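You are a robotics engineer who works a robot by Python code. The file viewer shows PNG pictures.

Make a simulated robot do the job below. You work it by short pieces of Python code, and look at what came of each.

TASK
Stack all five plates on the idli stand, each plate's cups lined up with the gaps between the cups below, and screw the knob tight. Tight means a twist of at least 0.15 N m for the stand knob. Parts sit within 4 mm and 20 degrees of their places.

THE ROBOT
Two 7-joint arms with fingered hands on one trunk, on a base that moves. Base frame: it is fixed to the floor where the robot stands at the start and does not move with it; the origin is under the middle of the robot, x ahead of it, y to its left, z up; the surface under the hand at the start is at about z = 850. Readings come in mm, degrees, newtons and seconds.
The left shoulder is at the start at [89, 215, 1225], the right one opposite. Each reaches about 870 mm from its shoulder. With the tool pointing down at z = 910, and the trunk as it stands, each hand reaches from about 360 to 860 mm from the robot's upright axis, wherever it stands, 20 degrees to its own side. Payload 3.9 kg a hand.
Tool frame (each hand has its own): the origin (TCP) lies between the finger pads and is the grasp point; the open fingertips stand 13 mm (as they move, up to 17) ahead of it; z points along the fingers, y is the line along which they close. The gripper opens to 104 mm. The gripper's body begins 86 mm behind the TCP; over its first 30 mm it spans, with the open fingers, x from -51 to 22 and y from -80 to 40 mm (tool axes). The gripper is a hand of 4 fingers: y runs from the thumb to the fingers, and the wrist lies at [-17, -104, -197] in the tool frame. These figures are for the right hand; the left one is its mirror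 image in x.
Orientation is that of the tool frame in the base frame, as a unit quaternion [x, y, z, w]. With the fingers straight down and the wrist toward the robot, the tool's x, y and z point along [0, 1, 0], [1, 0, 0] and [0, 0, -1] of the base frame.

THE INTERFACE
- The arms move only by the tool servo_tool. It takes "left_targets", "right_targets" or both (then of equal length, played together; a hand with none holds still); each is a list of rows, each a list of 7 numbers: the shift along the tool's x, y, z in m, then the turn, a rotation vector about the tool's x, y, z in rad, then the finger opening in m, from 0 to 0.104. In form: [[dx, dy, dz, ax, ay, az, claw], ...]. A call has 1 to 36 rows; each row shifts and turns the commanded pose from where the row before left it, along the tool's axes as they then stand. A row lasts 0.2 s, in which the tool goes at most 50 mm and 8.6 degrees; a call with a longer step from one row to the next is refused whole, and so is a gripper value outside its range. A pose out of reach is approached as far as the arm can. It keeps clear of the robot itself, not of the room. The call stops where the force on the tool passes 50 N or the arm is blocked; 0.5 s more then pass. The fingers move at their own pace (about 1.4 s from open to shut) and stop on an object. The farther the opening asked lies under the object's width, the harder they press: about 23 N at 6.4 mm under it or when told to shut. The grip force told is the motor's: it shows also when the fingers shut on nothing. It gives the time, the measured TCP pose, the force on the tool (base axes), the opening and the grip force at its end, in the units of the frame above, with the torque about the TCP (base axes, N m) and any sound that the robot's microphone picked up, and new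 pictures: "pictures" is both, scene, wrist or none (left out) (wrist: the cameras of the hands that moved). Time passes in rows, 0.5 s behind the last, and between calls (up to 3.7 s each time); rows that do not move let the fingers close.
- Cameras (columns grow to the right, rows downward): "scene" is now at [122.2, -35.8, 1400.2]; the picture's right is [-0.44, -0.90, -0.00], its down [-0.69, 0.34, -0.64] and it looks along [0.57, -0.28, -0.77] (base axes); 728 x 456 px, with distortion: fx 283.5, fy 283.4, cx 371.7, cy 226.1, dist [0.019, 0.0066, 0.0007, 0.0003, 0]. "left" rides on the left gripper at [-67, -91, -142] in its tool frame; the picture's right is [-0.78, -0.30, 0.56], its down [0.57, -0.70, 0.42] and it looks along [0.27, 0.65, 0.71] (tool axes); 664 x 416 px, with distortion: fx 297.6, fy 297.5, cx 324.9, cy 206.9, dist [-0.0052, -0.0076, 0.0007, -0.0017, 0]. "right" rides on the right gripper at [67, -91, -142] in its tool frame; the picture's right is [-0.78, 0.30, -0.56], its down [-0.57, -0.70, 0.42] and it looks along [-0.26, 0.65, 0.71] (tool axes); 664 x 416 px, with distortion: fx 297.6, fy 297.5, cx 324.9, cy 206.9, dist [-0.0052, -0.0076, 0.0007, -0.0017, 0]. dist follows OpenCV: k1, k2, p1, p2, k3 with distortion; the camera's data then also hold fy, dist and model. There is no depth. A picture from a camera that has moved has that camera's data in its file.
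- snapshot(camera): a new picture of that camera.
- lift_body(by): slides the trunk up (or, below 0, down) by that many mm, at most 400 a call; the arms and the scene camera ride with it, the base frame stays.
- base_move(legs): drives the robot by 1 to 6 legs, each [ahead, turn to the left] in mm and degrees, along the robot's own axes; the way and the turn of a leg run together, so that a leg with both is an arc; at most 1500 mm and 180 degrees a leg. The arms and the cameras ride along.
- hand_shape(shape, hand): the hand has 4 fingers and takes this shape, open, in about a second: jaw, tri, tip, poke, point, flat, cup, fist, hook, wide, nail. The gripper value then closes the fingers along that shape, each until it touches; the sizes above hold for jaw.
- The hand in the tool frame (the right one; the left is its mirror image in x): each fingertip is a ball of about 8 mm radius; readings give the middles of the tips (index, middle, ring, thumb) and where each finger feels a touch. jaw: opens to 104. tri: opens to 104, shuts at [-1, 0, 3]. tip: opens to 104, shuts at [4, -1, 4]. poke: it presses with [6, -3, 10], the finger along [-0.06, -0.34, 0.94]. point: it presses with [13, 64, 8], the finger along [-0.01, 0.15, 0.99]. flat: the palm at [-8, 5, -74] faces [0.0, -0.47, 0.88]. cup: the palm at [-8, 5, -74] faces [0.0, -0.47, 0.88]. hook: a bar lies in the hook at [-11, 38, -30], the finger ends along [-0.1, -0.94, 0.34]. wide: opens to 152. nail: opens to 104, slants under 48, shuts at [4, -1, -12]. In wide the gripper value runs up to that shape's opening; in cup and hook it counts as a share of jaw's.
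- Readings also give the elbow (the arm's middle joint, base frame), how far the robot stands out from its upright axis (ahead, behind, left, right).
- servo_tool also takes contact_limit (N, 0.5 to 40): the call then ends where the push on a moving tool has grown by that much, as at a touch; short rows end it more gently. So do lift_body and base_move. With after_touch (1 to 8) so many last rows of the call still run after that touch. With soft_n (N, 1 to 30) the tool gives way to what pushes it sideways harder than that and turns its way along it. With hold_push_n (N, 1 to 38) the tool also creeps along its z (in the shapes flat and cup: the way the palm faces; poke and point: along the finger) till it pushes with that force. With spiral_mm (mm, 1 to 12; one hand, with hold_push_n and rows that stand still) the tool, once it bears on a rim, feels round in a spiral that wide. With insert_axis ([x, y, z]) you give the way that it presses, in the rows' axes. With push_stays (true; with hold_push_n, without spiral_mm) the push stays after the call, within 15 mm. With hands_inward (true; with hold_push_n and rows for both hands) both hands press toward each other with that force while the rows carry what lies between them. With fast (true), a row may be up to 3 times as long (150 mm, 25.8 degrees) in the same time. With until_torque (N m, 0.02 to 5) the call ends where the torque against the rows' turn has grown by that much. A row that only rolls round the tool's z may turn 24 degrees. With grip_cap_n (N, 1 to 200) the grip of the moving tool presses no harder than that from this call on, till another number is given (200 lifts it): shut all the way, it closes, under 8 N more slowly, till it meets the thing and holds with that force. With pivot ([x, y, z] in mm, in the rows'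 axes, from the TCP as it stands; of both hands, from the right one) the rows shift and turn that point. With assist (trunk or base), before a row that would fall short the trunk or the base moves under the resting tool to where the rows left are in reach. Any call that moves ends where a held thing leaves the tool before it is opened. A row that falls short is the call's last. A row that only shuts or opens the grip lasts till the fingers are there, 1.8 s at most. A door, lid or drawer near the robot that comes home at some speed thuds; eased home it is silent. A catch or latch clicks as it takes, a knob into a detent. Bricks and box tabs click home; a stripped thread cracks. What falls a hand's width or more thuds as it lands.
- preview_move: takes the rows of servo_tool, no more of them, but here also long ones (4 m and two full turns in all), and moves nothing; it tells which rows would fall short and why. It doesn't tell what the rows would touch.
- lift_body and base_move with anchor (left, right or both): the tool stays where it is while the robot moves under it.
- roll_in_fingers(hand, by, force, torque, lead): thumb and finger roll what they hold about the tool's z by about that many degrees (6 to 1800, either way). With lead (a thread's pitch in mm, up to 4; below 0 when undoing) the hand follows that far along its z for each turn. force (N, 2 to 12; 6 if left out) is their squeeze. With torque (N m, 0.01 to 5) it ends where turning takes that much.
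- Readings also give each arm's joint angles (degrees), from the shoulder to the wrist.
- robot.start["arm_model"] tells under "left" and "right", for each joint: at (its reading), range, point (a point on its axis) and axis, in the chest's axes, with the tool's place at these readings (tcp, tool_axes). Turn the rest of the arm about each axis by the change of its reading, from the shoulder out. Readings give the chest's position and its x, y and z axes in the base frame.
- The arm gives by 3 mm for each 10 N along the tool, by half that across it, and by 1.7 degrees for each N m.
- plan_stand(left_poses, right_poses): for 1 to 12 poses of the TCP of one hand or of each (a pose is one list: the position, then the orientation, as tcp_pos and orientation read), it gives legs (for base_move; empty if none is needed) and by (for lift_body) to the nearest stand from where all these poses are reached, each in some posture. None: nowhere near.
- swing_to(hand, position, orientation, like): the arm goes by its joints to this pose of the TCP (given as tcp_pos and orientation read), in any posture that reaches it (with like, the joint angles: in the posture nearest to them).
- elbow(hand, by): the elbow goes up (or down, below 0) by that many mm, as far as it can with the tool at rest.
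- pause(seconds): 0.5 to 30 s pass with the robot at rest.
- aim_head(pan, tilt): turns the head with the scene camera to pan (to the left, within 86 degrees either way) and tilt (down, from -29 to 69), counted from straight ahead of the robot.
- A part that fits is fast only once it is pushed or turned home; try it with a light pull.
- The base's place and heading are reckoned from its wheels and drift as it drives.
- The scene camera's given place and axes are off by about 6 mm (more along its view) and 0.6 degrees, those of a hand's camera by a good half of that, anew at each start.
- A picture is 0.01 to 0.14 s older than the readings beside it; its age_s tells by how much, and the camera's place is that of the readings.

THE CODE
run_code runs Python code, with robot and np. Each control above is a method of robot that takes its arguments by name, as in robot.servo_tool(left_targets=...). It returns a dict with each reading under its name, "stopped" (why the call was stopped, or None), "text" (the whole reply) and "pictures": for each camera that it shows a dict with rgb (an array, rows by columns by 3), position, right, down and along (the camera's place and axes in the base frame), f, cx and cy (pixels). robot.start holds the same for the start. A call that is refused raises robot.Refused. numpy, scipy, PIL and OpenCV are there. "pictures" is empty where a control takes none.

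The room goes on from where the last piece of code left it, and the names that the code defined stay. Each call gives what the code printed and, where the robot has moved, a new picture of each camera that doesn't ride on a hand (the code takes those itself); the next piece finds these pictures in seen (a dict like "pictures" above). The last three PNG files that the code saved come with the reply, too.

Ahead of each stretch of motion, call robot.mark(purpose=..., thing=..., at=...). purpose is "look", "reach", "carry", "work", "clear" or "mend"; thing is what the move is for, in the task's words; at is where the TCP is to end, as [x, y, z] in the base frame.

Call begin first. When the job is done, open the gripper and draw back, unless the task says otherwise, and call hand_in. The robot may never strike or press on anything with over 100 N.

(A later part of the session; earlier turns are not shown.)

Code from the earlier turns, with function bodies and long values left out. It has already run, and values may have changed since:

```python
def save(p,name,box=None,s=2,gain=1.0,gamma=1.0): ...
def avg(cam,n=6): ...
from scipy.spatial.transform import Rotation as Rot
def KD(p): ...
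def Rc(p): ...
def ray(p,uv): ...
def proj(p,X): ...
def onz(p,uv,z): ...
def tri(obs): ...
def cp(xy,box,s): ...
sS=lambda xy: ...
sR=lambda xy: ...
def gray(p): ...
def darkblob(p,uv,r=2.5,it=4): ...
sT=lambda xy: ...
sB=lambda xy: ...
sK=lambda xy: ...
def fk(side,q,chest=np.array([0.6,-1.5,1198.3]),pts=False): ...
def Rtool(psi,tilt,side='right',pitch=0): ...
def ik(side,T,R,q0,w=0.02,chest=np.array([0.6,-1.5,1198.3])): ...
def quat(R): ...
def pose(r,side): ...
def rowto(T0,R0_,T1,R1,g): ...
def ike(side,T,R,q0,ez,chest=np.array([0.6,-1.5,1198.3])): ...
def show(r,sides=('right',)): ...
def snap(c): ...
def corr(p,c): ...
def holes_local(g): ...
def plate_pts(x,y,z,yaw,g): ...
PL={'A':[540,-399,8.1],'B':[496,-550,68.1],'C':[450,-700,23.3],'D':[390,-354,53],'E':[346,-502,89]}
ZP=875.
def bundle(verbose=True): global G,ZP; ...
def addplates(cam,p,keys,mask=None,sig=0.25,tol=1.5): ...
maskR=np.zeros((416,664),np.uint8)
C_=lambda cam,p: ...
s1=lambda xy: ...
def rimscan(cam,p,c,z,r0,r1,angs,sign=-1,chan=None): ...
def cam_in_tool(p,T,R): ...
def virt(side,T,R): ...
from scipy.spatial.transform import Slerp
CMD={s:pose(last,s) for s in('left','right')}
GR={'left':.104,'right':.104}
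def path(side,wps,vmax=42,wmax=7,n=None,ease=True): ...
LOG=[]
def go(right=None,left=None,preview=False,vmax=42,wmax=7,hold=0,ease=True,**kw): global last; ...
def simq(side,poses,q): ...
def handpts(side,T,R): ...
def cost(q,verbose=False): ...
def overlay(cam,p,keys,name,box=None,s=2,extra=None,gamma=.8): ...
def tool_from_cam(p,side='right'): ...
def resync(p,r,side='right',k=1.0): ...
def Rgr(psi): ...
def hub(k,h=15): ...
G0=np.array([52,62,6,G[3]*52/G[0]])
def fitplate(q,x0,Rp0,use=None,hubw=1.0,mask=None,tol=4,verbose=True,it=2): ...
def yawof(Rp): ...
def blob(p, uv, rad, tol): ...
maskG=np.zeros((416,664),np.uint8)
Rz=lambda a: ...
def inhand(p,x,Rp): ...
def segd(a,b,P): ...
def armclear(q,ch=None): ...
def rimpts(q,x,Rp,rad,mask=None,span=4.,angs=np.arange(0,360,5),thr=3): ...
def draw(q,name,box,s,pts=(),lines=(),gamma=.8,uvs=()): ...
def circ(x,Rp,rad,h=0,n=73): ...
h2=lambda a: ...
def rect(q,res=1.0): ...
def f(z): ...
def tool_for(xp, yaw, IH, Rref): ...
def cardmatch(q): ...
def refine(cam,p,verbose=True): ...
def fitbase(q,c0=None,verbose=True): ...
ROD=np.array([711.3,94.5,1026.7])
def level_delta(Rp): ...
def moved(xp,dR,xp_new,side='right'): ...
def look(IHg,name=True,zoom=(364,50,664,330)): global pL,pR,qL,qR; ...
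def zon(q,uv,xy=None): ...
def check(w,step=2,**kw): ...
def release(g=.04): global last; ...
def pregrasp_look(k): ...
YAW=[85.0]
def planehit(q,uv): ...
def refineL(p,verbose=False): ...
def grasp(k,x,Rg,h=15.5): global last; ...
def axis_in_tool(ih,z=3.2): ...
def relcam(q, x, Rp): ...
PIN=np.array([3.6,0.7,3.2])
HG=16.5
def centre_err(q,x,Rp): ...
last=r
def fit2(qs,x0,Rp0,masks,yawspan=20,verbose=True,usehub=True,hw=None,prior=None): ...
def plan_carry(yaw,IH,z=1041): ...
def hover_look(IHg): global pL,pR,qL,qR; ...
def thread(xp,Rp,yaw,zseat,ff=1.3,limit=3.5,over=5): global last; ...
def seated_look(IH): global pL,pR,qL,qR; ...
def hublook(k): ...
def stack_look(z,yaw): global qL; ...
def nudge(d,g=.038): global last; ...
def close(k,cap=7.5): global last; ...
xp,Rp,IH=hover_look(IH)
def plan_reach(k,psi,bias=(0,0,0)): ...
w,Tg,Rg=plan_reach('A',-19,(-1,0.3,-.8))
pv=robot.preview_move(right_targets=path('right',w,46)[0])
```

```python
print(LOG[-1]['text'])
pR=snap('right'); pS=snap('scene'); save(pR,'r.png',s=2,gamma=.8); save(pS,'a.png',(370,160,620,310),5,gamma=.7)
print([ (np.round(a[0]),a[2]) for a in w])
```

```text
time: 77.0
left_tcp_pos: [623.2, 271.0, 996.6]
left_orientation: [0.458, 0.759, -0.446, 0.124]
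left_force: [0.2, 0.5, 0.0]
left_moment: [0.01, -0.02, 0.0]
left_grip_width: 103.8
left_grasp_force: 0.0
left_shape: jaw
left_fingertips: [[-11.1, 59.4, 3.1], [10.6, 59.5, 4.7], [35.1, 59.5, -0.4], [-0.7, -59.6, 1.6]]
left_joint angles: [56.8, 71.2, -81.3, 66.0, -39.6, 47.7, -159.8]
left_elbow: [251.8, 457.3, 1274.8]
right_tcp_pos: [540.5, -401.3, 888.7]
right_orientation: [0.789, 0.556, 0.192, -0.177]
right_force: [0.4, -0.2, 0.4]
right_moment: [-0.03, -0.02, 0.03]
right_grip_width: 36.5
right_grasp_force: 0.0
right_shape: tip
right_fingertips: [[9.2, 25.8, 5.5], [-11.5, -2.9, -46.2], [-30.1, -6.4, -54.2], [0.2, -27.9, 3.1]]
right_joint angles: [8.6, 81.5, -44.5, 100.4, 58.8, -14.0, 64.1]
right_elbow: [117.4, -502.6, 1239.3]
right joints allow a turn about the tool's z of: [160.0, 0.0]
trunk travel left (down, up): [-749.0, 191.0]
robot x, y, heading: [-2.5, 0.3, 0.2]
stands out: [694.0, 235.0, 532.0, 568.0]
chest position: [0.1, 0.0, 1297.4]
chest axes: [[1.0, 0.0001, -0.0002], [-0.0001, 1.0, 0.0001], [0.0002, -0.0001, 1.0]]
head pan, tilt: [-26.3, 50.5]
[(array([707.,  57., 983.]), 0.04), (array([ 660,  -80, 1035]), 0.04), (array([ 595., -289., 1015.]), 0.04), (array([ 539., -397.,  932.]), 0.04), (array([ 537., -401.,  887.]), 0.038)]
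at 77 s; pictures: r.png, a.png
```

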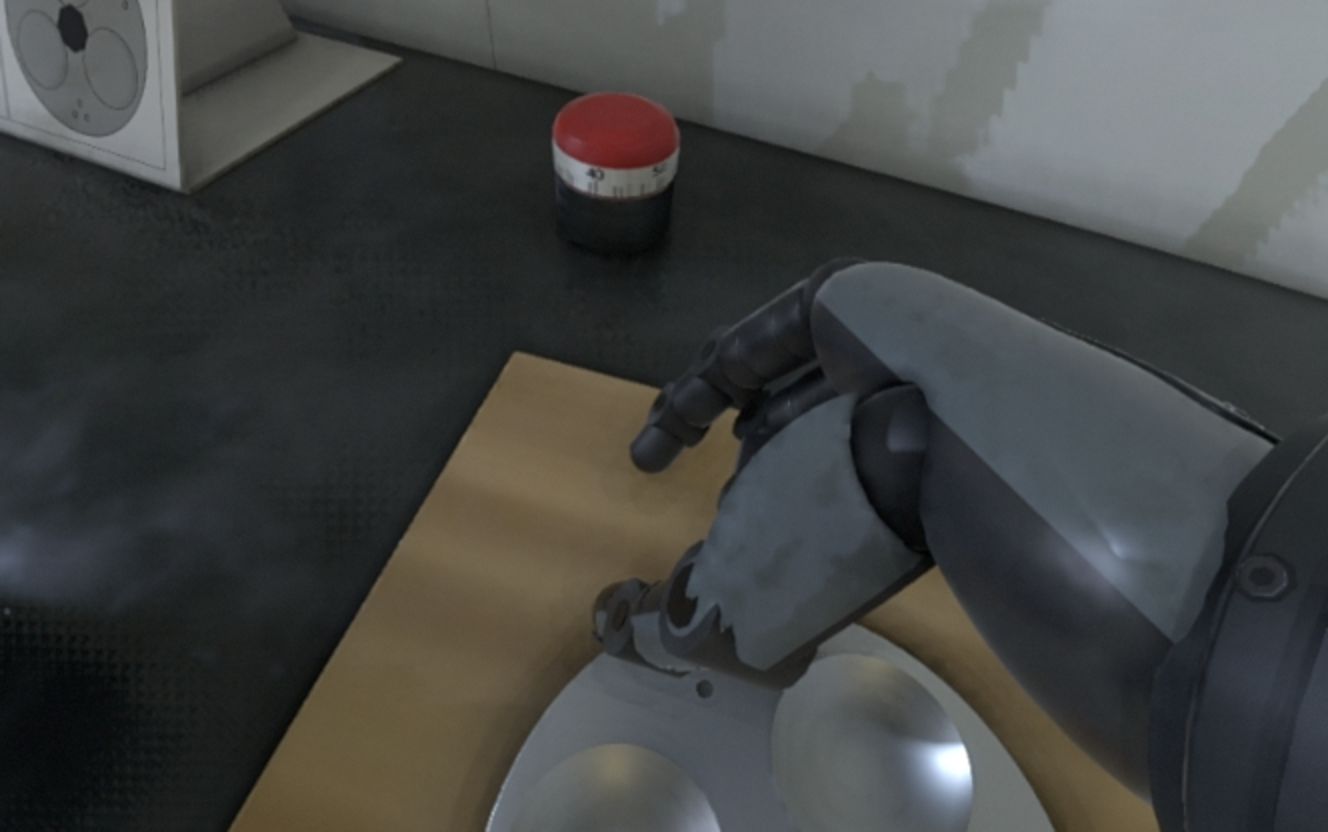

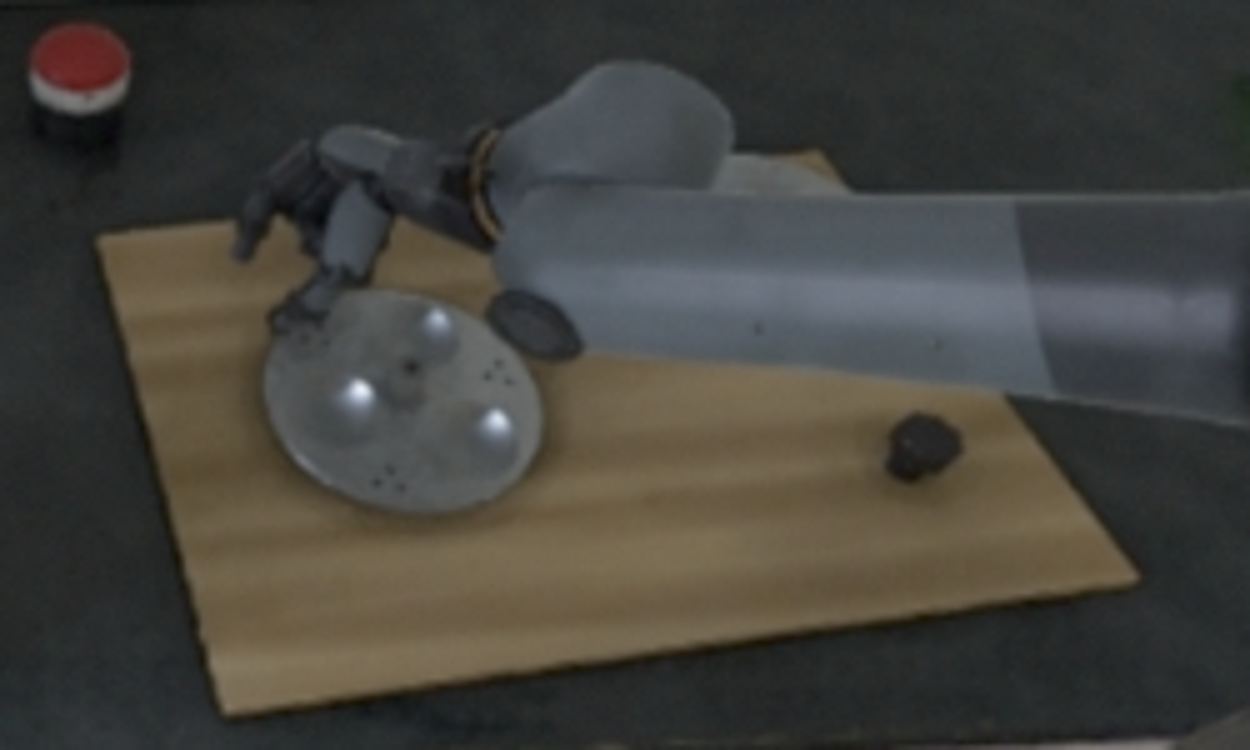

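```python
qS=C_('scene',pS); c_=lambda a:cp(a,(370,160),5)
x0=onz(qS,c_((411,367)),ZP+G0[3]); x0[2]=ZP
H=np.array([onz(qS,c_(a),ZP) for a in [(391,470),(378,483),(400,488),(501,364),(490,376),(508,381)]]); ang=np.degrees(np.arctan2(*(H-x0)[:,1::-1].T))%120; print(x0,ang)
x,Rp=fit2([qS],x0,Rz(ang.mean()),[None],yawspan=4)
qq=C_('right',pR); mk=(maskG|maskR); x2,Rp2=fit2([qS,qq],x,Rp,[None,mk],yawspan=0)
draw(qq,'r.png',(180,230,600,416),3,holes_local(G0)@Rp2.T+x2,[circ(x2,Rp2,75)])
draw(qS,'a.png',(410,200,500,280),10,holes_local(G0)@Rp2.T+x2,[circ(x2,Rp2,75)])
# what the joints did on the last reach (simulated)
c0=CMD['right']; CMD['right']=pose(LOG[-2] if False else last,'right')
CMD['right']=c0
q0=np.array([58.0,16.4,-63.8,62.7,34.5,-44.8,85.3]); cs=CMD['right']; CMD['right']=(w[0][0]-[-6,-33,30],w[0][1]); ps=path('right',w,46)[1]; CMD['right']=cs
for (T,R),(q,e,el) in zip(ps,simq('right',ps,q0)): print(T.round(0),q.round(0))
```

```text
[ 451.84 -432.75  870.57] [18.29 13.04 23.61 23.48 17.72 12.51]
plate [ 451.5  -432.26  870.8 ] tilt [0.38 0.52] yaw 18.3 n [(10, 30)] med 0.06
plate [ 451.28 -432.43  869.59] tilt [2.16 0.14] yaw 18.1 n [(9, 32), (0, 11)] med 0.11
[711.  80. 964.] [ 57.  19. -63.  67.  35. -47.  86.]
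[707.  56. 984.] [ 56.  24. -61.  74.  36. -49.  85.]
[ 696.   20. 1004.] [ 54.  31. -59.  83.  37. -52.  85.]
[ 682.  -19. 1022.] [ 51.  39. -56.  92.  39. -54.  84.]
[ 667.  -59. 1033.] [ 48.  46. -54.  99.  42. -55.  83.]
[ 654.  -99. 1035.] [ 44.  53. -51. 104.  44. -53.  82.]
[ 642. -141. 1033.] [ 40.  59. -49. 108.  46. -51.  81.]
[ 629. -184. 1030.] [ 35.  66. -46. 111.  48. -48.  80.]
[ 617. -226. 1025.] [ 31.  72. -44. 113.  51. -43.  78.]
[ 603. -266. 1019.] [ 26.  78. -42. 113.  55. -39.  76.]
[ 588. -303. 1011.] [ 22.  84. -41. 114.  58. -33.  75.]
[ 568. -343.  993.] [ 16.  89. -41. 113.  60. -25.  73.]
[ 549. -378.  965.] [ 12.  92. -43. 111.  61. -18.  71.]
[ 539. -397.  933.] [  9.  89. -43. 107.  59. -15.  70.]
[ 537. -401.  904.] [  8.  85. -45. 103.  57. -14.  69.]
[ 537. -401.  887.] [  8.  82. -46. 101.  56. -13.  68.]
at 77 s; pictures: r.png, a.png
```

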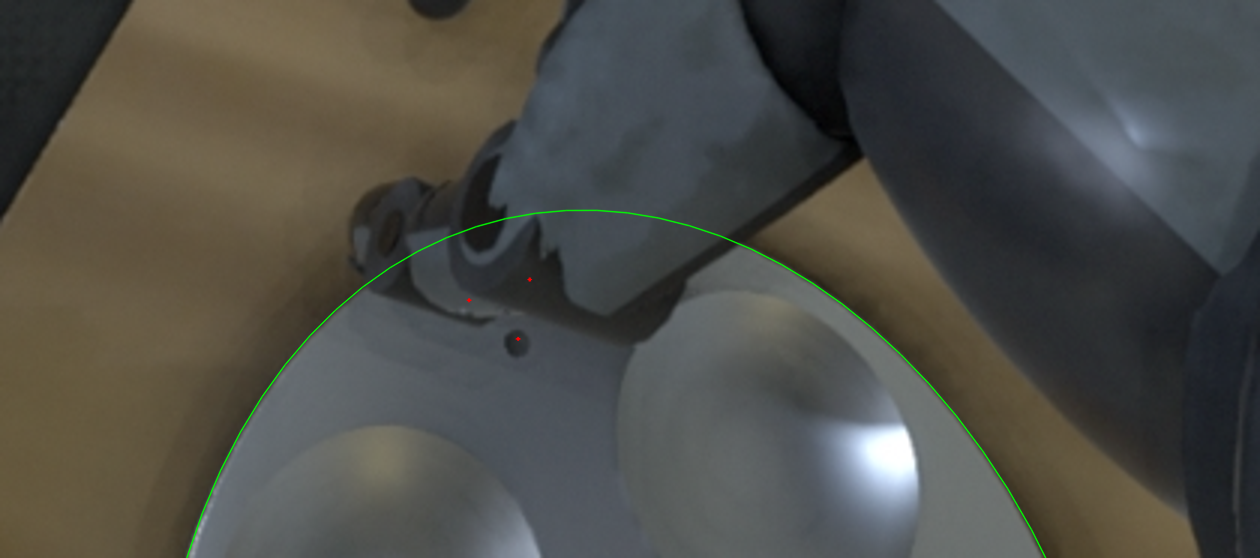

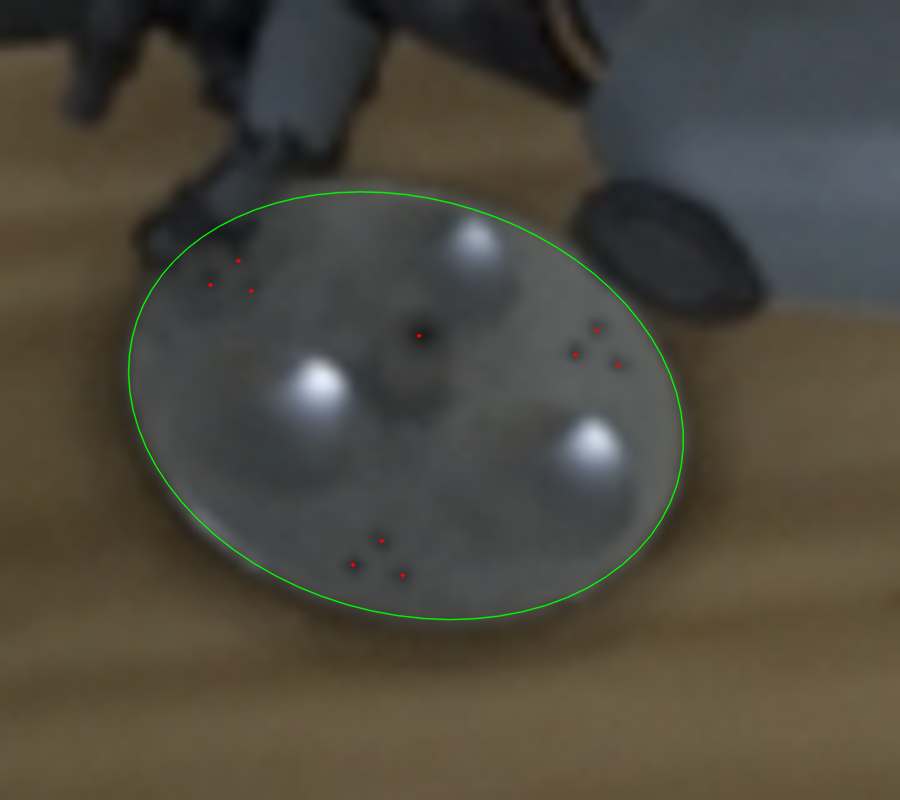

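```python
YAW[2]=89.8; PL['A']=[451.5,-432.3,18.2]
CMD['right']=pose(last,'right'); resync(pR,last)
def seq(parts,**kw):
    """parts: list of (waypoints,vmax,ease) played in one call"""
    global last
    rows=[];P=[];c0=CMD['right'];g0=GR['right']
    for wp,v,ez in parts:
        rr,ps=path('right',wp,vmax=v,ease=ez); rows+=rr;P+=ps; CMD['right']=ps[-1]; GR['right']=wp[-1][2]
    if kw.pop('preview',False):
        CMD['right']=c0;GR['right']=g0; print(len(rows),robot.preview_move(right_targets=rows)['text'])
        for (T,R),(q,e,el) in zip(P,simq('right',P,np.array(last['right_joint angles']))): print(T.round(0),q.round(0),round(e,1),el.round(0),round(armclear(q)))
        return
    r=robot.servo_tool(right_targets=rows,pictures='none',**kw); last=r; LOG.append(r); print('meas-cmd',pose(r,'right')[0]-P[-1][0]); show(r)
    if r['stopped']: CMD['right']=pose(r,'right')
    return r
T,R=CMD['right']; Rg=Rgr(-9); Tg=hub('A',HG)-Rg@PIN
parts=[([(T+[0,0,32],R,.044),((T+Tg)/2+[0,0,50],Rgr(-14),.044),(Tg+[0,0,40],Rg,.044)],30,True),([(Tg,Rg,.038)],14,False)]
seq(parts,preview=True)
```

```text
resync [-0.08  0.15 -0.12] [ 0.03  0.01 -0.03]  cam-read [-0.17  0.31 -0.23]
10 every row is in reach
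right fingertips at the last pose, as now bent (base frame): [[475.0, -431.0, 888.0], [442.0, -469.0, 924.0], [435.0, -489.0, 922.0], [420.0, -431.0, 889.0]]
[ 540. -401.  900.] [  8.  83. -44. 102.  59. -14.  65.] 0.0 [ 114. -507. 1247.] 354
[ 540. -401.  918.] [  8.  86. -43. 105.  61. -15.  66.] 0.0 [ 112. -510. 1262.] 356
[ 528. -406.  931.] [  9.  92. -45. 107.  69. -12.  60.] 0.0 [ 110. -512. 1289.] 366
[ 499. -417.  938.] [  7.  99. -45. 111.  88.  -9.  44.] 0.0 [ 102. -512. 1322.] 381
[ 476. -427.  937.] [ -5. 100. -30. 110. 111. -12.  19.] 0.1 [  89. -512. 1329.] 394
[ 459. -434.  932.] [-16.  99. -19. 109. 121. -15.   6.] 0.0 [  77. -513. 1326.] 404
[ 450. -437.  928.] [-20.  98. -15. 108. 124. -16.   1.] 0.0 [  71. -513. 1322.] 409
[ 450. -437.  915.] [-17.  95. -18. 107. 121. -16.   2.] 0.0 [  71. -514. 1309.] 407
[ 450. -437.  901.] [-14.  93. -21. 105. 118. -16.   2.] 0.0 [  71. -515. 1296.] 406
[ 450. -437.  888.] [-13.  90. -23. 104. 116. -16.   2.] 0.0 [  71. -514. 1283.] 405
at 77 s; pictures: scene
```

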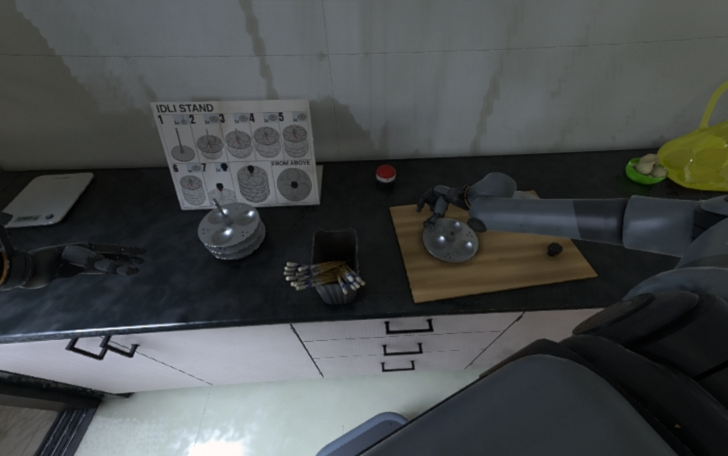

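```python
robot.mark(purpose='mend',thing='fourth plate',at=[float(a) for a in Tg.round()])
r=seq([([(T+[0,0,34],R,.044)],17,False)])
r=robot.elbow(hand='right',by=-70); last=r; show(r)
CMD['right']=pose(r,'right')
r=seq([([((T+Tg)/2+[0,0,46],Rgr(-14),.042),(Tg+[0,0,30],Rg,.04)],28,True)])
pR=snap('right'); q=C_('right',pR); x,Rp=fit2([q],hub('A',0),Rz(18.2),[maskG|maskR],yawspan=5)
draw(q,'r.png',(130,130,490,416),3,holes_local(G0)@Rp.T+x,[circ(x,Rp,75)]); d,a,t=centre_err(q,x,Rp)
```

```text
meas-cmd [-0.82 -0.95 -1.18]
t 77.9 stopped None
  right tcp_pos [539.6, -402.1, 921.4]
  right orientation [0.79, 0.555, 0.191, -0.176]
  right force [-0.1, 0.8, -0.4]
  right moment [0.02, -0.04, -0.01]
  right grip_width 41.5
  right grasp_force 0.1
  right fingertips [[8.9, 29.3, 5.0], [-11.5, -2.9, -46.2], [-30.1, -6.4, -54.2], [-0.3, -30.6, 2.9]]
  right joint angles [7.9, 86.9, -42.6, 104.9, 61.1, -14.9, 65.7]
  right elbow [110.2, -508.7, 1268.5]
  right joints allow a turn about the tool's z of : [160.0, 0.0]
  robot x, y, heading : [-2.5, 0.3, 0.2]
  chest position : [0.1, 0.3, 1297.3]
t 79.1 stopped None
  right tcp_pos [539.3, -402.9, 922.5]
  right orientation [0.789, 0.556, 0.192, -0.176]
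  right force [0.8, 0.5, 0.2]
  right moment [0.03, 0.02, 0.02]
  right grip_width 41.6
  right grasp_force 0.1
  right fingertips [[8.9, 29.3, 5.0], [-11.5, -2.9, -46.2], [-30.1, -6.4, -54.2], [-0.3, -30.6, 2.9]]
  right joint angles [-5.5, 73.0, -17.9, 104.6, 64.7, -29.8, 49.7]
  right elbow [78.9, -497.0, 1199.8]
  robot x, y, heading : [-2.5, 0.3, 0.2]
  chest position : [-0.2, 0.2, 1296.4]
meas-cmd [-0.14  1.46  0.61]
t 80.7 stopped None
  right tcp_pos [450.0, -435.4, 918.7]
  right orientation [0.743, 0.617, 0.175, -0.192]
  right force [0.2, 0.3, 1.1]
  right moment [-0.03, 0.01, 0.0]
  right grip_width 39.6
  right grasp_force 0.0
  right fingertips [[8.8, 26.9, 4.7], [-11.5, -2.9, -46.2], [-30.1, -6.4, -54.2], [0.1, -28.7, 3.3]]
  right joint angles [-27.4, 81.9, -1.5, 108.6, 97.9, -25.7, 15.4]
  right elbow [30.9, -504.4, 1259.0]
  right joints allow a turn about the tool's z of : [0.0, -170.0]
  robot x, y, heading : [-2.5, 0.3, 0.2]
  chest position : [-0.2, 0.1, 1296.4]
plate [ 449.83 -433.23  871.48] tilt [ 0.26 -0.1 ] yaw 18.7 n [(6, 36)] med 0.05
axis in tool [1.61 0.77 3.2 ] height 46.9 shift needed [ -0.43  -1.52 -31.38]
at 81 s; pictures: scene, r.png
```

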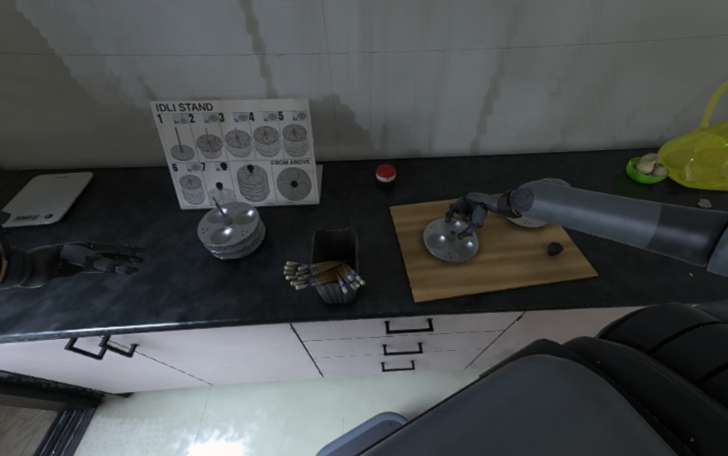

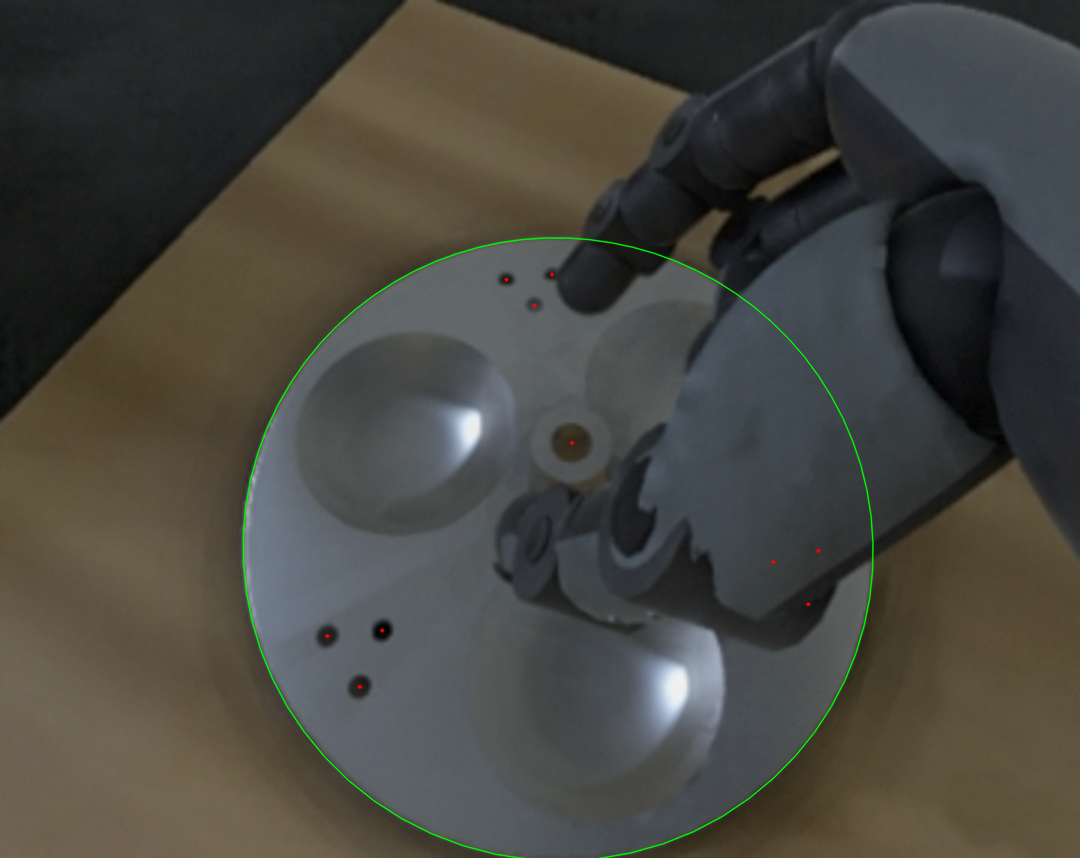

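```python
def descend_and_close(k,d):
    T,R=CMD['right']
    seq([([(T+d+[0,.5,-.5],R,.038)],12,False)])
    for i in range(3):
        d,a,t,e=hublook(k)
        if -.75<e<.7 and 14<t<18.3 and abs(a[1]-.8)<2.5: return close(k)
        if i<2: nudge(np.array([d[0],d[1],d[2] if abs(d[2])>1.3 else 0])*.7)
robot.mark(purpose='reach',thing='fourth plate',at=[float(a) for a in (CMD['right'][0]+d).round()])
IH=descend_and_close('A',d)
if IH is not None:
    w=plan_carry(28-5,IH); check(w,step=2)
```

```text
meas-cmd [-0.31  1.58  0.89]
t 81.6 stopped None
  right tcp_pos [449.4, -436.3, 887.1]
  right orientation [0.743, 0.617, 0.175, -0.193]
  right force [0.5, 0.0, -0.2]
  right moment [0.0, 0.02, -0.02]
  right grip_width 36.9
  right grasp_force 0.0
  right fingertips [[9.0, 26.2, 4.4], [-11.5, -2.9, -46.2], [-30.1, -6.4, -54.2], [-0.5, -28.6, 2.5]]
  right joint angles [-22.7, 77.6, -7.1, 105.0, 95.9, -25.7, 12.8]
  right elbow [31.4, -504.7, 1232.8]
  right joints allow a turn about the tool's z of : [0.0, -120.0]
  robot x, y, heading : [-2.5, 0.3, 0.2]
  chest position : [-0.2, 0.1, 1296.4]
plate [ 449.07 -431.94  870.51] tilt [0.1  0.17] yaw 18.7 n [(7, 40)] med 0.04
axis in tool [2.71 1.4  3.2 ] height 15.9 shift needed [ 0.53 -0.88  0.08]
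sideways error -0.89
plate [ 450.09 -433.39  870.18] tilt [0.17 0.17] yaw 18.6 n [(7, 41)] med 0.04
axis in tool [3.86 1.54 3.2 ] height 16.2 shift needed [0.85 0.1  0.32]
sideways error 0.04
t 83.7 stopped None
  right tcp_pos [449.0, -436.9, 887.8]
  right orientation [0.743, 0.617, 0.175, -0.193]
  right force [-0.3, 0.3, 0.6]
  right moment [0.02, -0.01, -0.02]
  right grip_width 11.4
  right grasp_force 7.3
  right fingertips [[8.2, 9.6, 3.3], [-10.7, -2.4, -51.1], [-30.1, -6.7, -59.0], [-1.1, -16.5, 3.5]]
  right joint angles [-22.8, 77.5, -7.1, 104.9, 96.0, -25.7, 12.6]
  right elbow [31.4, -504.7, 1232.8]
  left_mean force : [-0.15, 0.15, -0.03]
  right_mean force : [-0.32, 0.13, -0.03]
  right_touch : [[6.2, 5.0, 3.1], None, None, [0.7, -11.2, 2.7]]
  right joints allow a turn about the tool's z of : [0.0, -120.0]
  robot x, y, heading : [-2.5, 0.3, 0.2]
  chest position : [-0.3, 0.2, 1296.4]
plate [ 446.12 -433.95  870.25] tilt [0.23 0.25] yaw 19.0 n [(7, 37)] med 0.04
axis in tool (array([ 2.47, -2.12,  3.2 ]), np.float64(15.70527090833758))
resync [-1.71  1.08  1.37] [-0.12  0.12 -0.58]  cam-read [-1.25 -1.04 -0.45]
heading -5.7
19 every row is in reach
right fingertips at the last pose, as now bent (base frame): [[723.0, 100.0, 1059.0], [708.0, 58.0, 1098.0], [702.0, 38.0, 1096.0], [695.0, 95.0, 1057.0]]
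[ 449. -437.  902.] [-25.  79.  -5. 107.  97. -26.  14.] 0.0 [  31. -507. 1243.] 405
[ 463. -425.  959.] [-29.  86.   3. 112.  97. -27.  21.] 0.0 [  35. -512. 1279.] 403
[ 514. -371. 1008.] [-14.  88.  -6. 116.  86. -31.  40.] 0.0 [  72. -514. 1282.] 370
[ 555. -310. 1041.] [  5.  82. -16. 118.  74. -41.  52.] 0.0 [ 111. -508. 1250.] 340
[ 583. -240. 1068.] [ 19.  73. -24. 119.  64. -51.  62.] 0.0 [ 159. -491. 1219.] 312
[ 611. -164. 1084.] [ 32.  62. -33. 116.  55. -59.  69.] 0.0 [ 216. -457. 1193.] 282
[ 641.  -90. 1085.] [ 42.  50. -41. 109.  48. -62.  74.] 0.0 [ 269. -409. 1178.] 249
[ 672.  -14. 1084.] [ 51.  38. -47.  97.  43. -63.  77.] 0.0 [ 314. -348. 1176.] 219
[ 701.   57. 1080.] [ 59.  26. -51.  82.  41. -61.  78.] 0.0 [ 345. -282. 1186.] 197
[ 713.   91. 1060.] [ 62.  20. -54.  73.  40. -58.  78.] 0.0 [ 352. -247. 1187.] 180
[ 713.   91. 1060.] [ 62.  20. -54.  73.  40. -58.  78.] 0.0 [ 352. -247. 1187.] 180
at 84 s; pictures: scene, r.png
```

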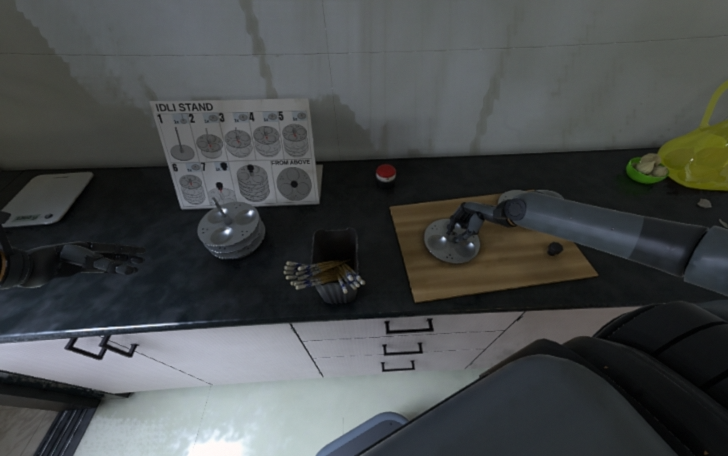

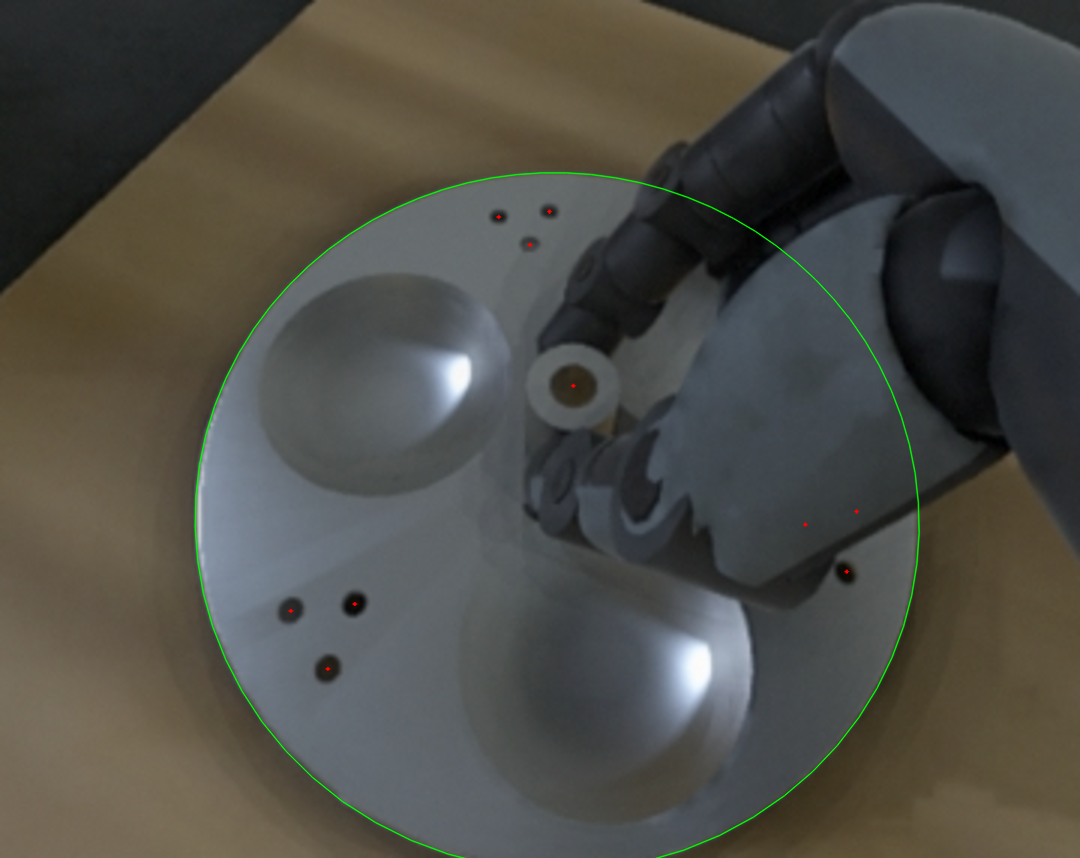

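```python
robot.mark(purpose='carry',thing='fourth plate',at=[float(a) for a in (w[-1][0]-[0,0,80]).round()])
r=go(right=w)
xp,Rp,IH=hover_look(IH); print(xp-ROD)
```

```text
right meas-cmd [-1.44  1.14  0.01] [0.14 0.18 0.31]
t 88.0 stopped None
  right tcp_pos [711.7, 91.7, 1060.1]
  right orientation [0.72, 0.643, 0.169, -0.201]
  right force [-0.3, 0.7, -0.7]
  right moment [-0.01, -0.01, -0.01]
  right grip_width 10.0
  right grasp_force 7.5
  right fingertips [[7.5, 9.2, 4.4], [-11.1, -2.2, -57.9], [-30.8, -3.9, -65.4], [-0.5, -16.5, 2.5]]
  right joint angles [61.8, 20.2, -54.3, 73.5, 40.4, -57.5, 78.1]
  right elbow [353.6, -247.8, 1186.5]
  right_touch : [[7.0, 5.0, 4.2], None, None, [1.6, -10.8, 3.1]]
  right joints allow a turn about the tool's z of : [60.0, -40.0]
  robot x, y, heading : [-2.5, 0.3, 0.2]
  chest position : [0.1, 0.5, 1296.6]
right card pts 11 corr [ 0.18  0.24 -0.46 -0.02  0.04  0.  ] rms px 0.29
left pts 12 [ 0.04 -0.11 -0.12 -0.01 -0.03 -0.  ] 0.11
plate [ 708.84   96.89 1042.  ] tilt [ 1.43 -0.05] yaw 20.7 n [(8, 38)] med 0.07
axis in tool (array([ 2.97, -1.79,  3.2 ]), np.float64(16.69069592594591))
plate [ 708.94   96.97 1041.55] tilt [ 1.29 -0.2 ] yaw 20.7 n [(8, 38), (7, 31)] med 0.11
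plate [ 708.59   98.62 1042.05] tilt [ 1.35 -0.09] yaw 20.5 n [(7, 31)] med 0.05
[-2.41  2.43 15.07]
at 88 s; pictures: scene, r.png, l.png
```

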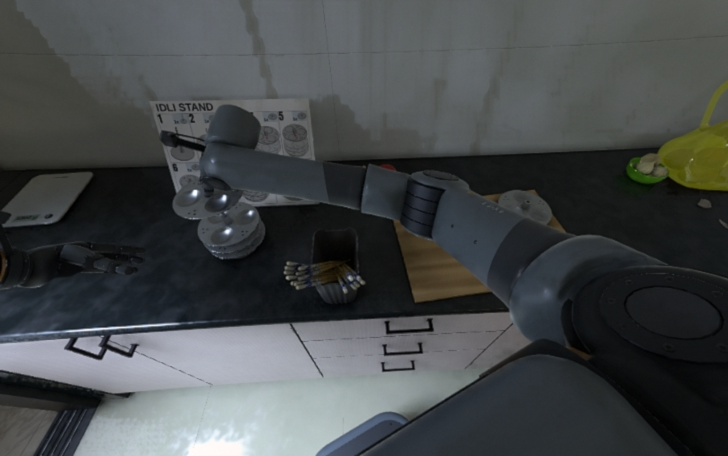

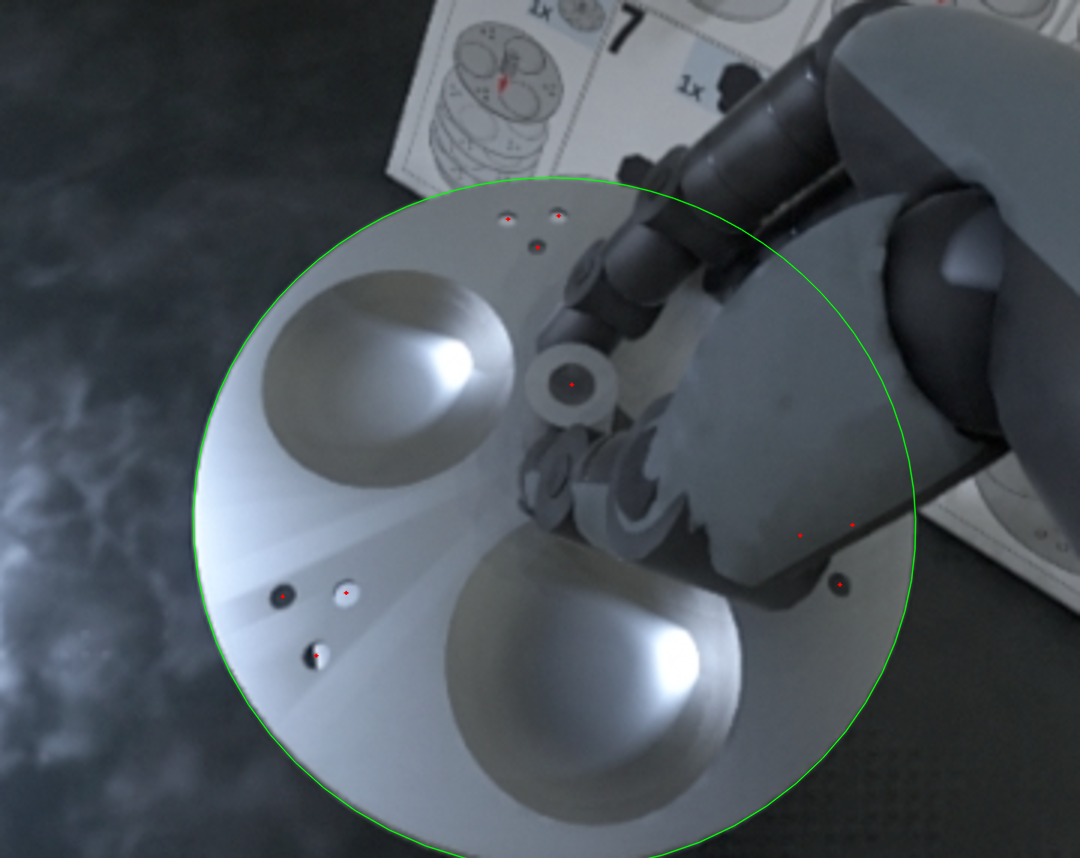

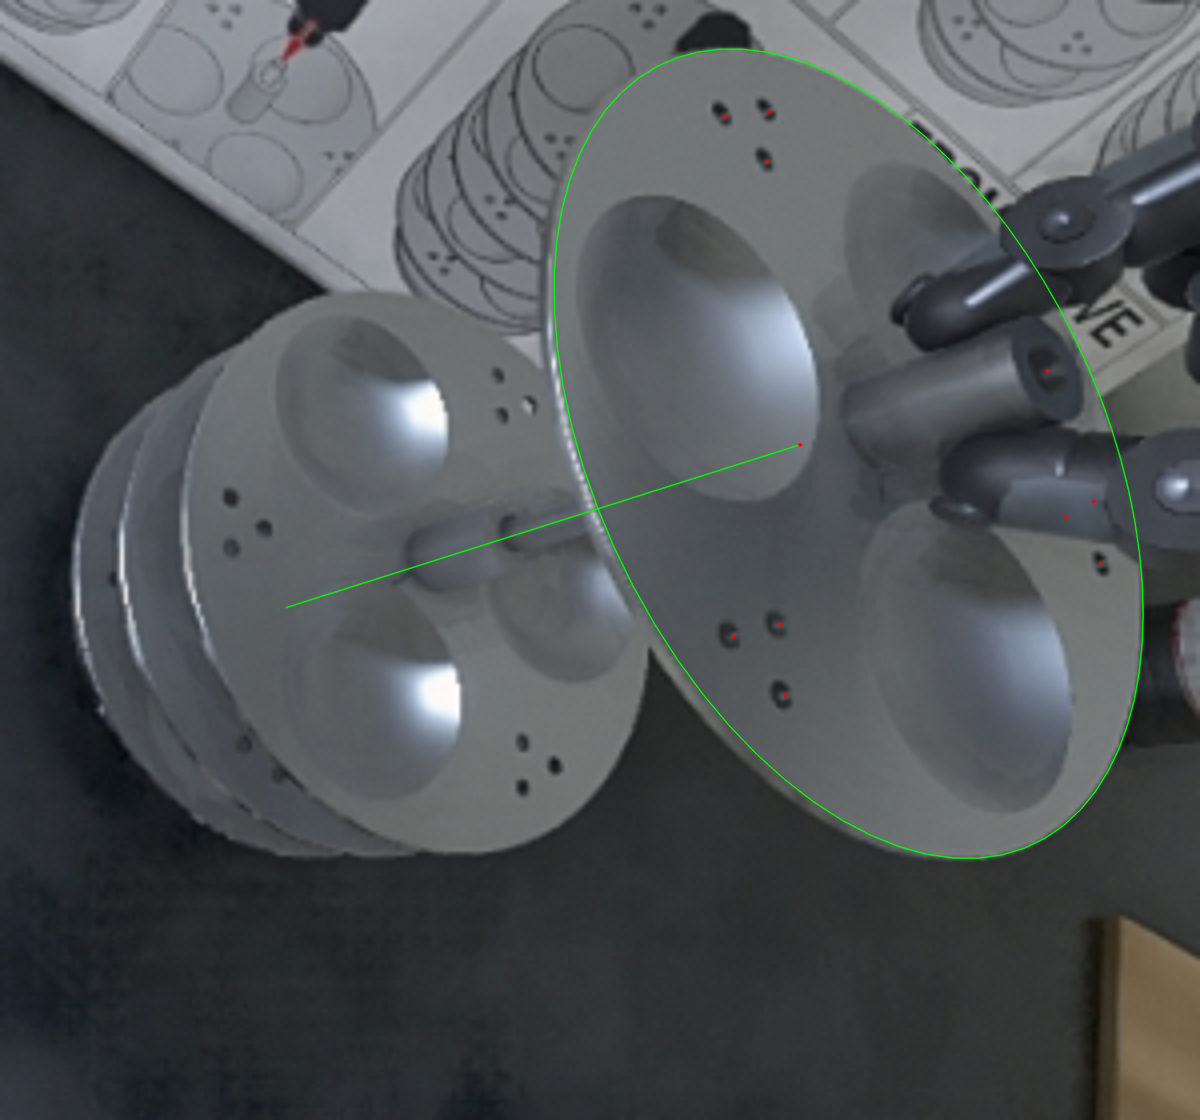

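```python
r=thread(xp+[-.1,.6,0],Rp,25.5,963.4)
out=seated_look(IH)
```

```text
rows 12 yaw fix 4.8
meas-end [-0.38  1.78  3.87]
t 92.3 stopped stopped in row 12 (right hand): the force on the tool changed by as much as was asked; the commanded pose now lies on the row's line, as far along as the tool got
  right tcp_pos [715.4, 90.2, 980.7]
  right orientation [0.693, 0.673, 0.166, -0.199]
  right force [0.0, 0.2, -1.1]
  right moment [-0.01, 0.02, -0.03]
  right grip_width 9.7
  right grasp_force 7.4
  right fingertips [[7.5, 9.2, 4.4], [-11.1, -2.2, -57.9], [-30.8, -3.9, -65.4], [-0.5, -16.5, 2.5]]
  right joint angles [58.1, 17.2, -58.1, 64.8, 40.8, -45.8, 71.0]
  right elbow [343.4, -238.4, 1167.2]
  right_touch : [[5.5, 4.9, 3.8], None, None, [0.8, -10.8, 3.3]]
  right joints allow a turn about the tool's z of : [50.0, -30.0]
  robot x, y, heading : [-2.5, 0.3, 0.2]
  chest position : [-0.3, 0.3, 1296.3]
  stopped in row 12 (right hand) : the force on the tool changed by as much as was asked; the commanded pose now lies on the row's line, as far along as the tool got
plate [712.26  94.17 962.52] tilt [-0.72 -0.02] yaw 25.6 n [(5, 34)] med 0.05
plate [711.34  95.53 963.34] tilt [-0.74 -0.08] yaw 25.5 n [(8, 33)] med 0.06
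at 92 s; pictures: scene, r.png, l.png
```

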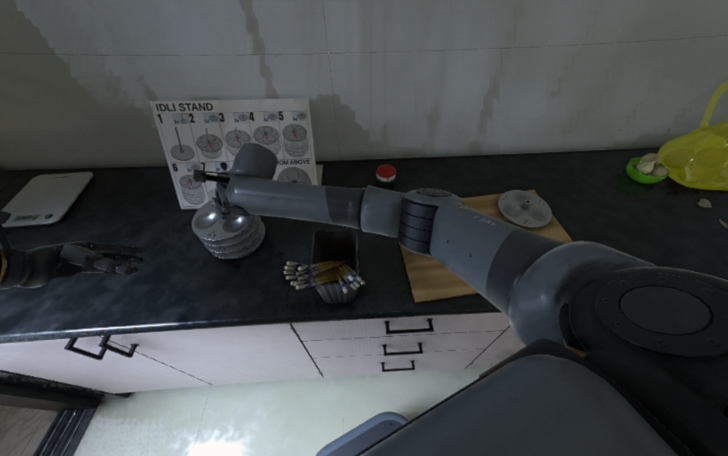

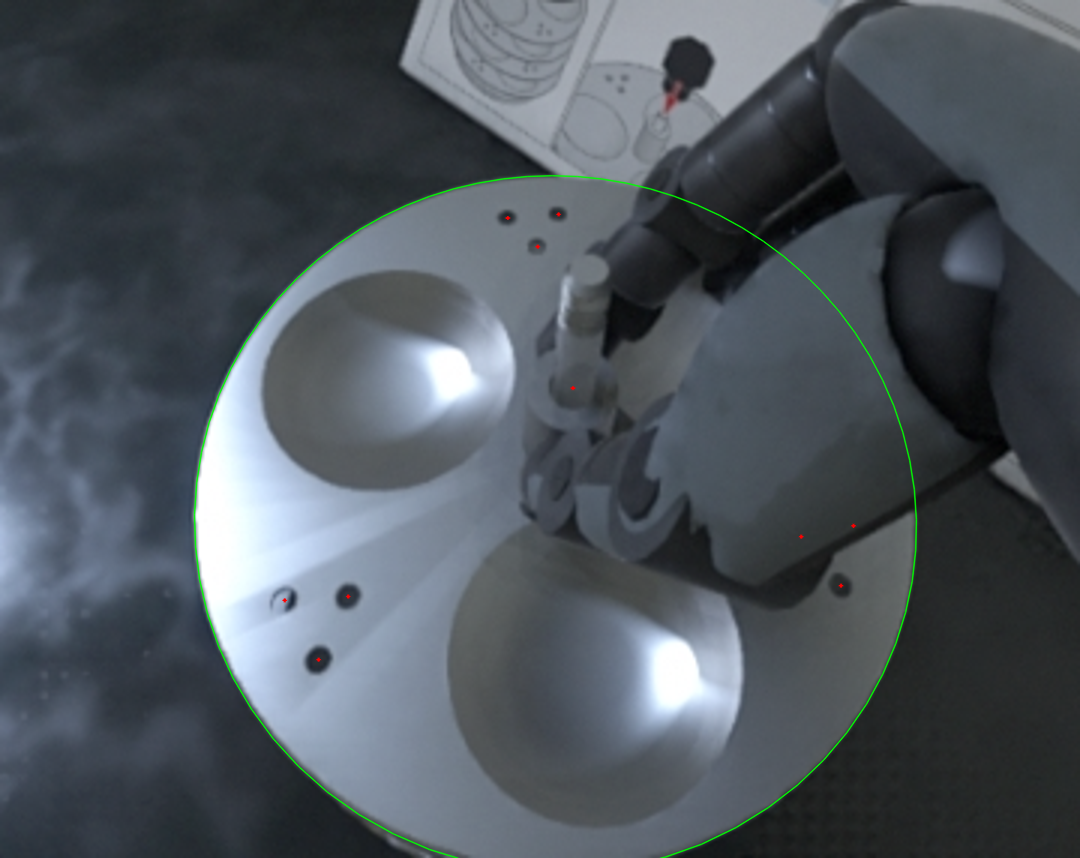

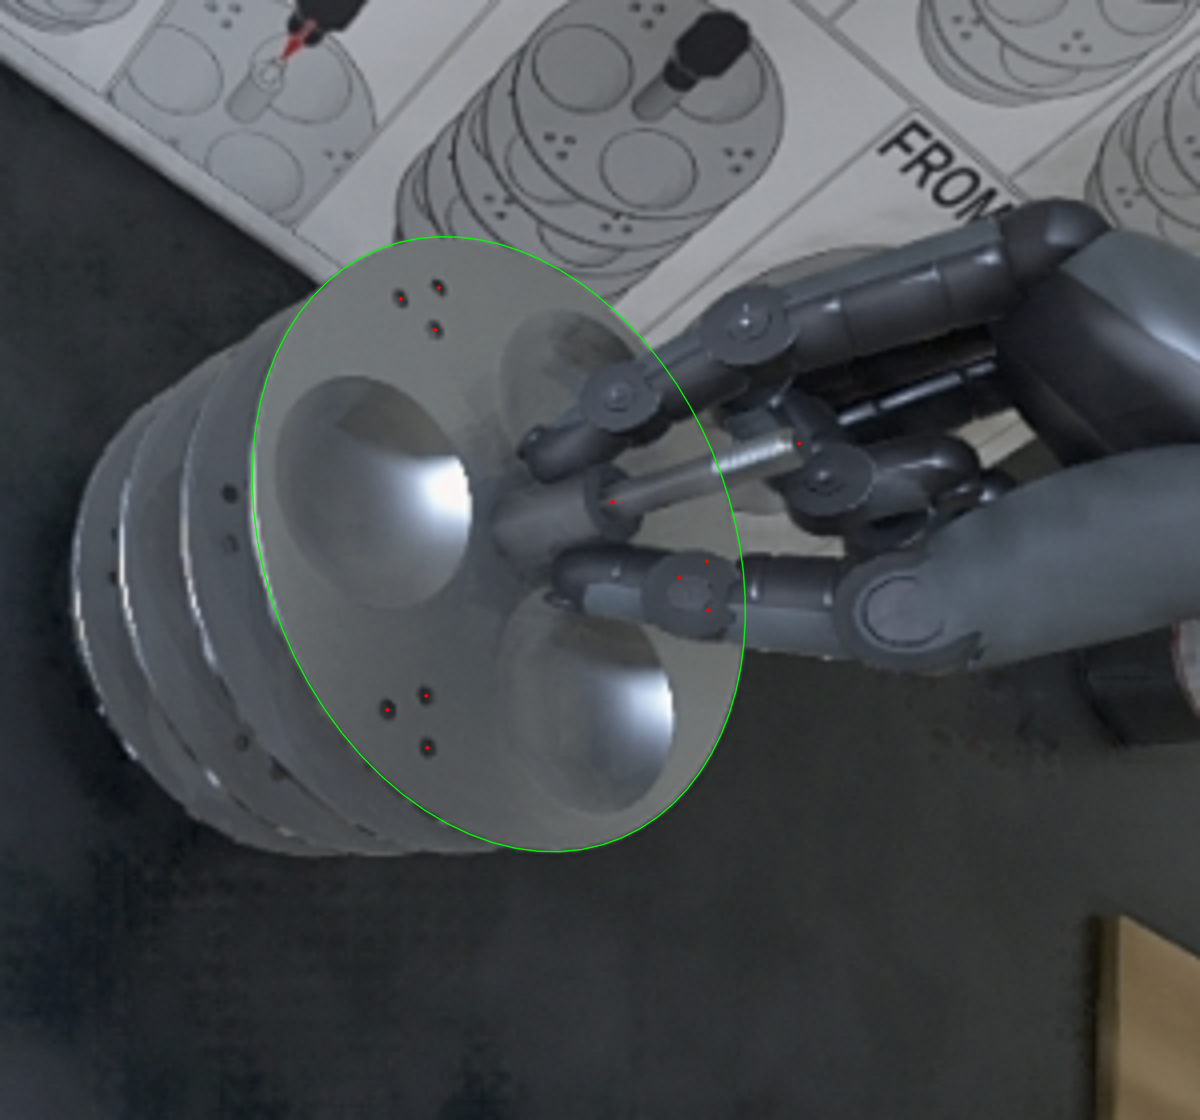

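```python
YAW.append(25.5); GR['right']=.04
def plan_reach2(Tg,Rg,dz=30,g=.04):
    T,R=CMD['right']
    S=Slerp([0,1],Rot.from_matrix(np.array([R,Rg])))
    side=-R[:,0].copy(); side[2]=0; side/=np.linalg.norm(side)
    w=[(T+33*side+[0,0,25],R,g),(np.array([665,-80,max(1035,T[2]+45)]),S(.1).as_matrix(),g)]
    mid=.35*w[1][0]+.65*Tg; mid[2]=1005; mid[0]+=15
    return w+[(mid,S(.68).as_matrix(),g),(Tg+[0,0,dz],Rg,g)]
Rg=Rgr(-58); Tg=hub('C',HG)-Rg@PIN
w=plan_reach2(Tg,Rg,34); check(w,step=2,vmax=46)
```

```text
21 every row is in reach
right fingertips at the last pose, as now bent (base frame): [[461.0, -706.0, 918.0], [416.0, -724.0, 962.0], [397.0, -733.0, 960.0], [440.0, -687.0, 917.0]]
[715.  78. 992.] [ 58.  19. -57.  68.  42. -47.  71.] 0.0 [ 341. -250. 1168.] 154
[ 703.   11. 1021.] [ 53.  31. -53.  83.  43. -52.  71.] 0.0 [ 326. -313. 1167.] 186
[ 667.  -74. 1035.] [ 44.  45. -47.  99.  44. -55.  74.] 0.0 [ 281. -387. 1167.] 219
[ 639. -160. 1034.] [ 33.  57. -41. 109.  43. -54.  78.] 0.0 [ 228. -440. 1174.] 245
[ 613. -247. 1029.] [ 21.  68. -33. 114.  45. -50.  81.] 0.0 [ 172. -479. 1197.] 277
[ 587. -334. 1022.] [  8.  78. -24. 116.  47. -42.  84.] 0.0 [ 120. -503. 1231.] 317
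[ 559. -420. 1013.] [ -8.  86. -14. 113.  50. -34.  86.] 0.0 [  81. -513. 1266.] 365
[ 530. -503. 1002.] [-23.  89.  -3. 108.  54. -27.  86.] 0.0 [  53. -514. 1286.] 410
[ 498. -583.  978.] [-30.  88.  -1. 100.  59. -21.  82.] 0.0 [  39. -513. 1289.] 412
[ 464. -660.  943.] [-27.  87.  -7.  89.  67. -15.  75.] 0.0 [  39. -513. 1278.] 412
[ 445. -701.  922.] [-23.  85. -12.  81.  77. -14.  65.] 0.0 [  45. -512. 1265.] 410
[ 445. -701.  922.] [-23.  85. -12.  81.  77. -14.  65.] 0.0 [  45. -512. 1265.] 410
at 92 s; pictures: scene
```

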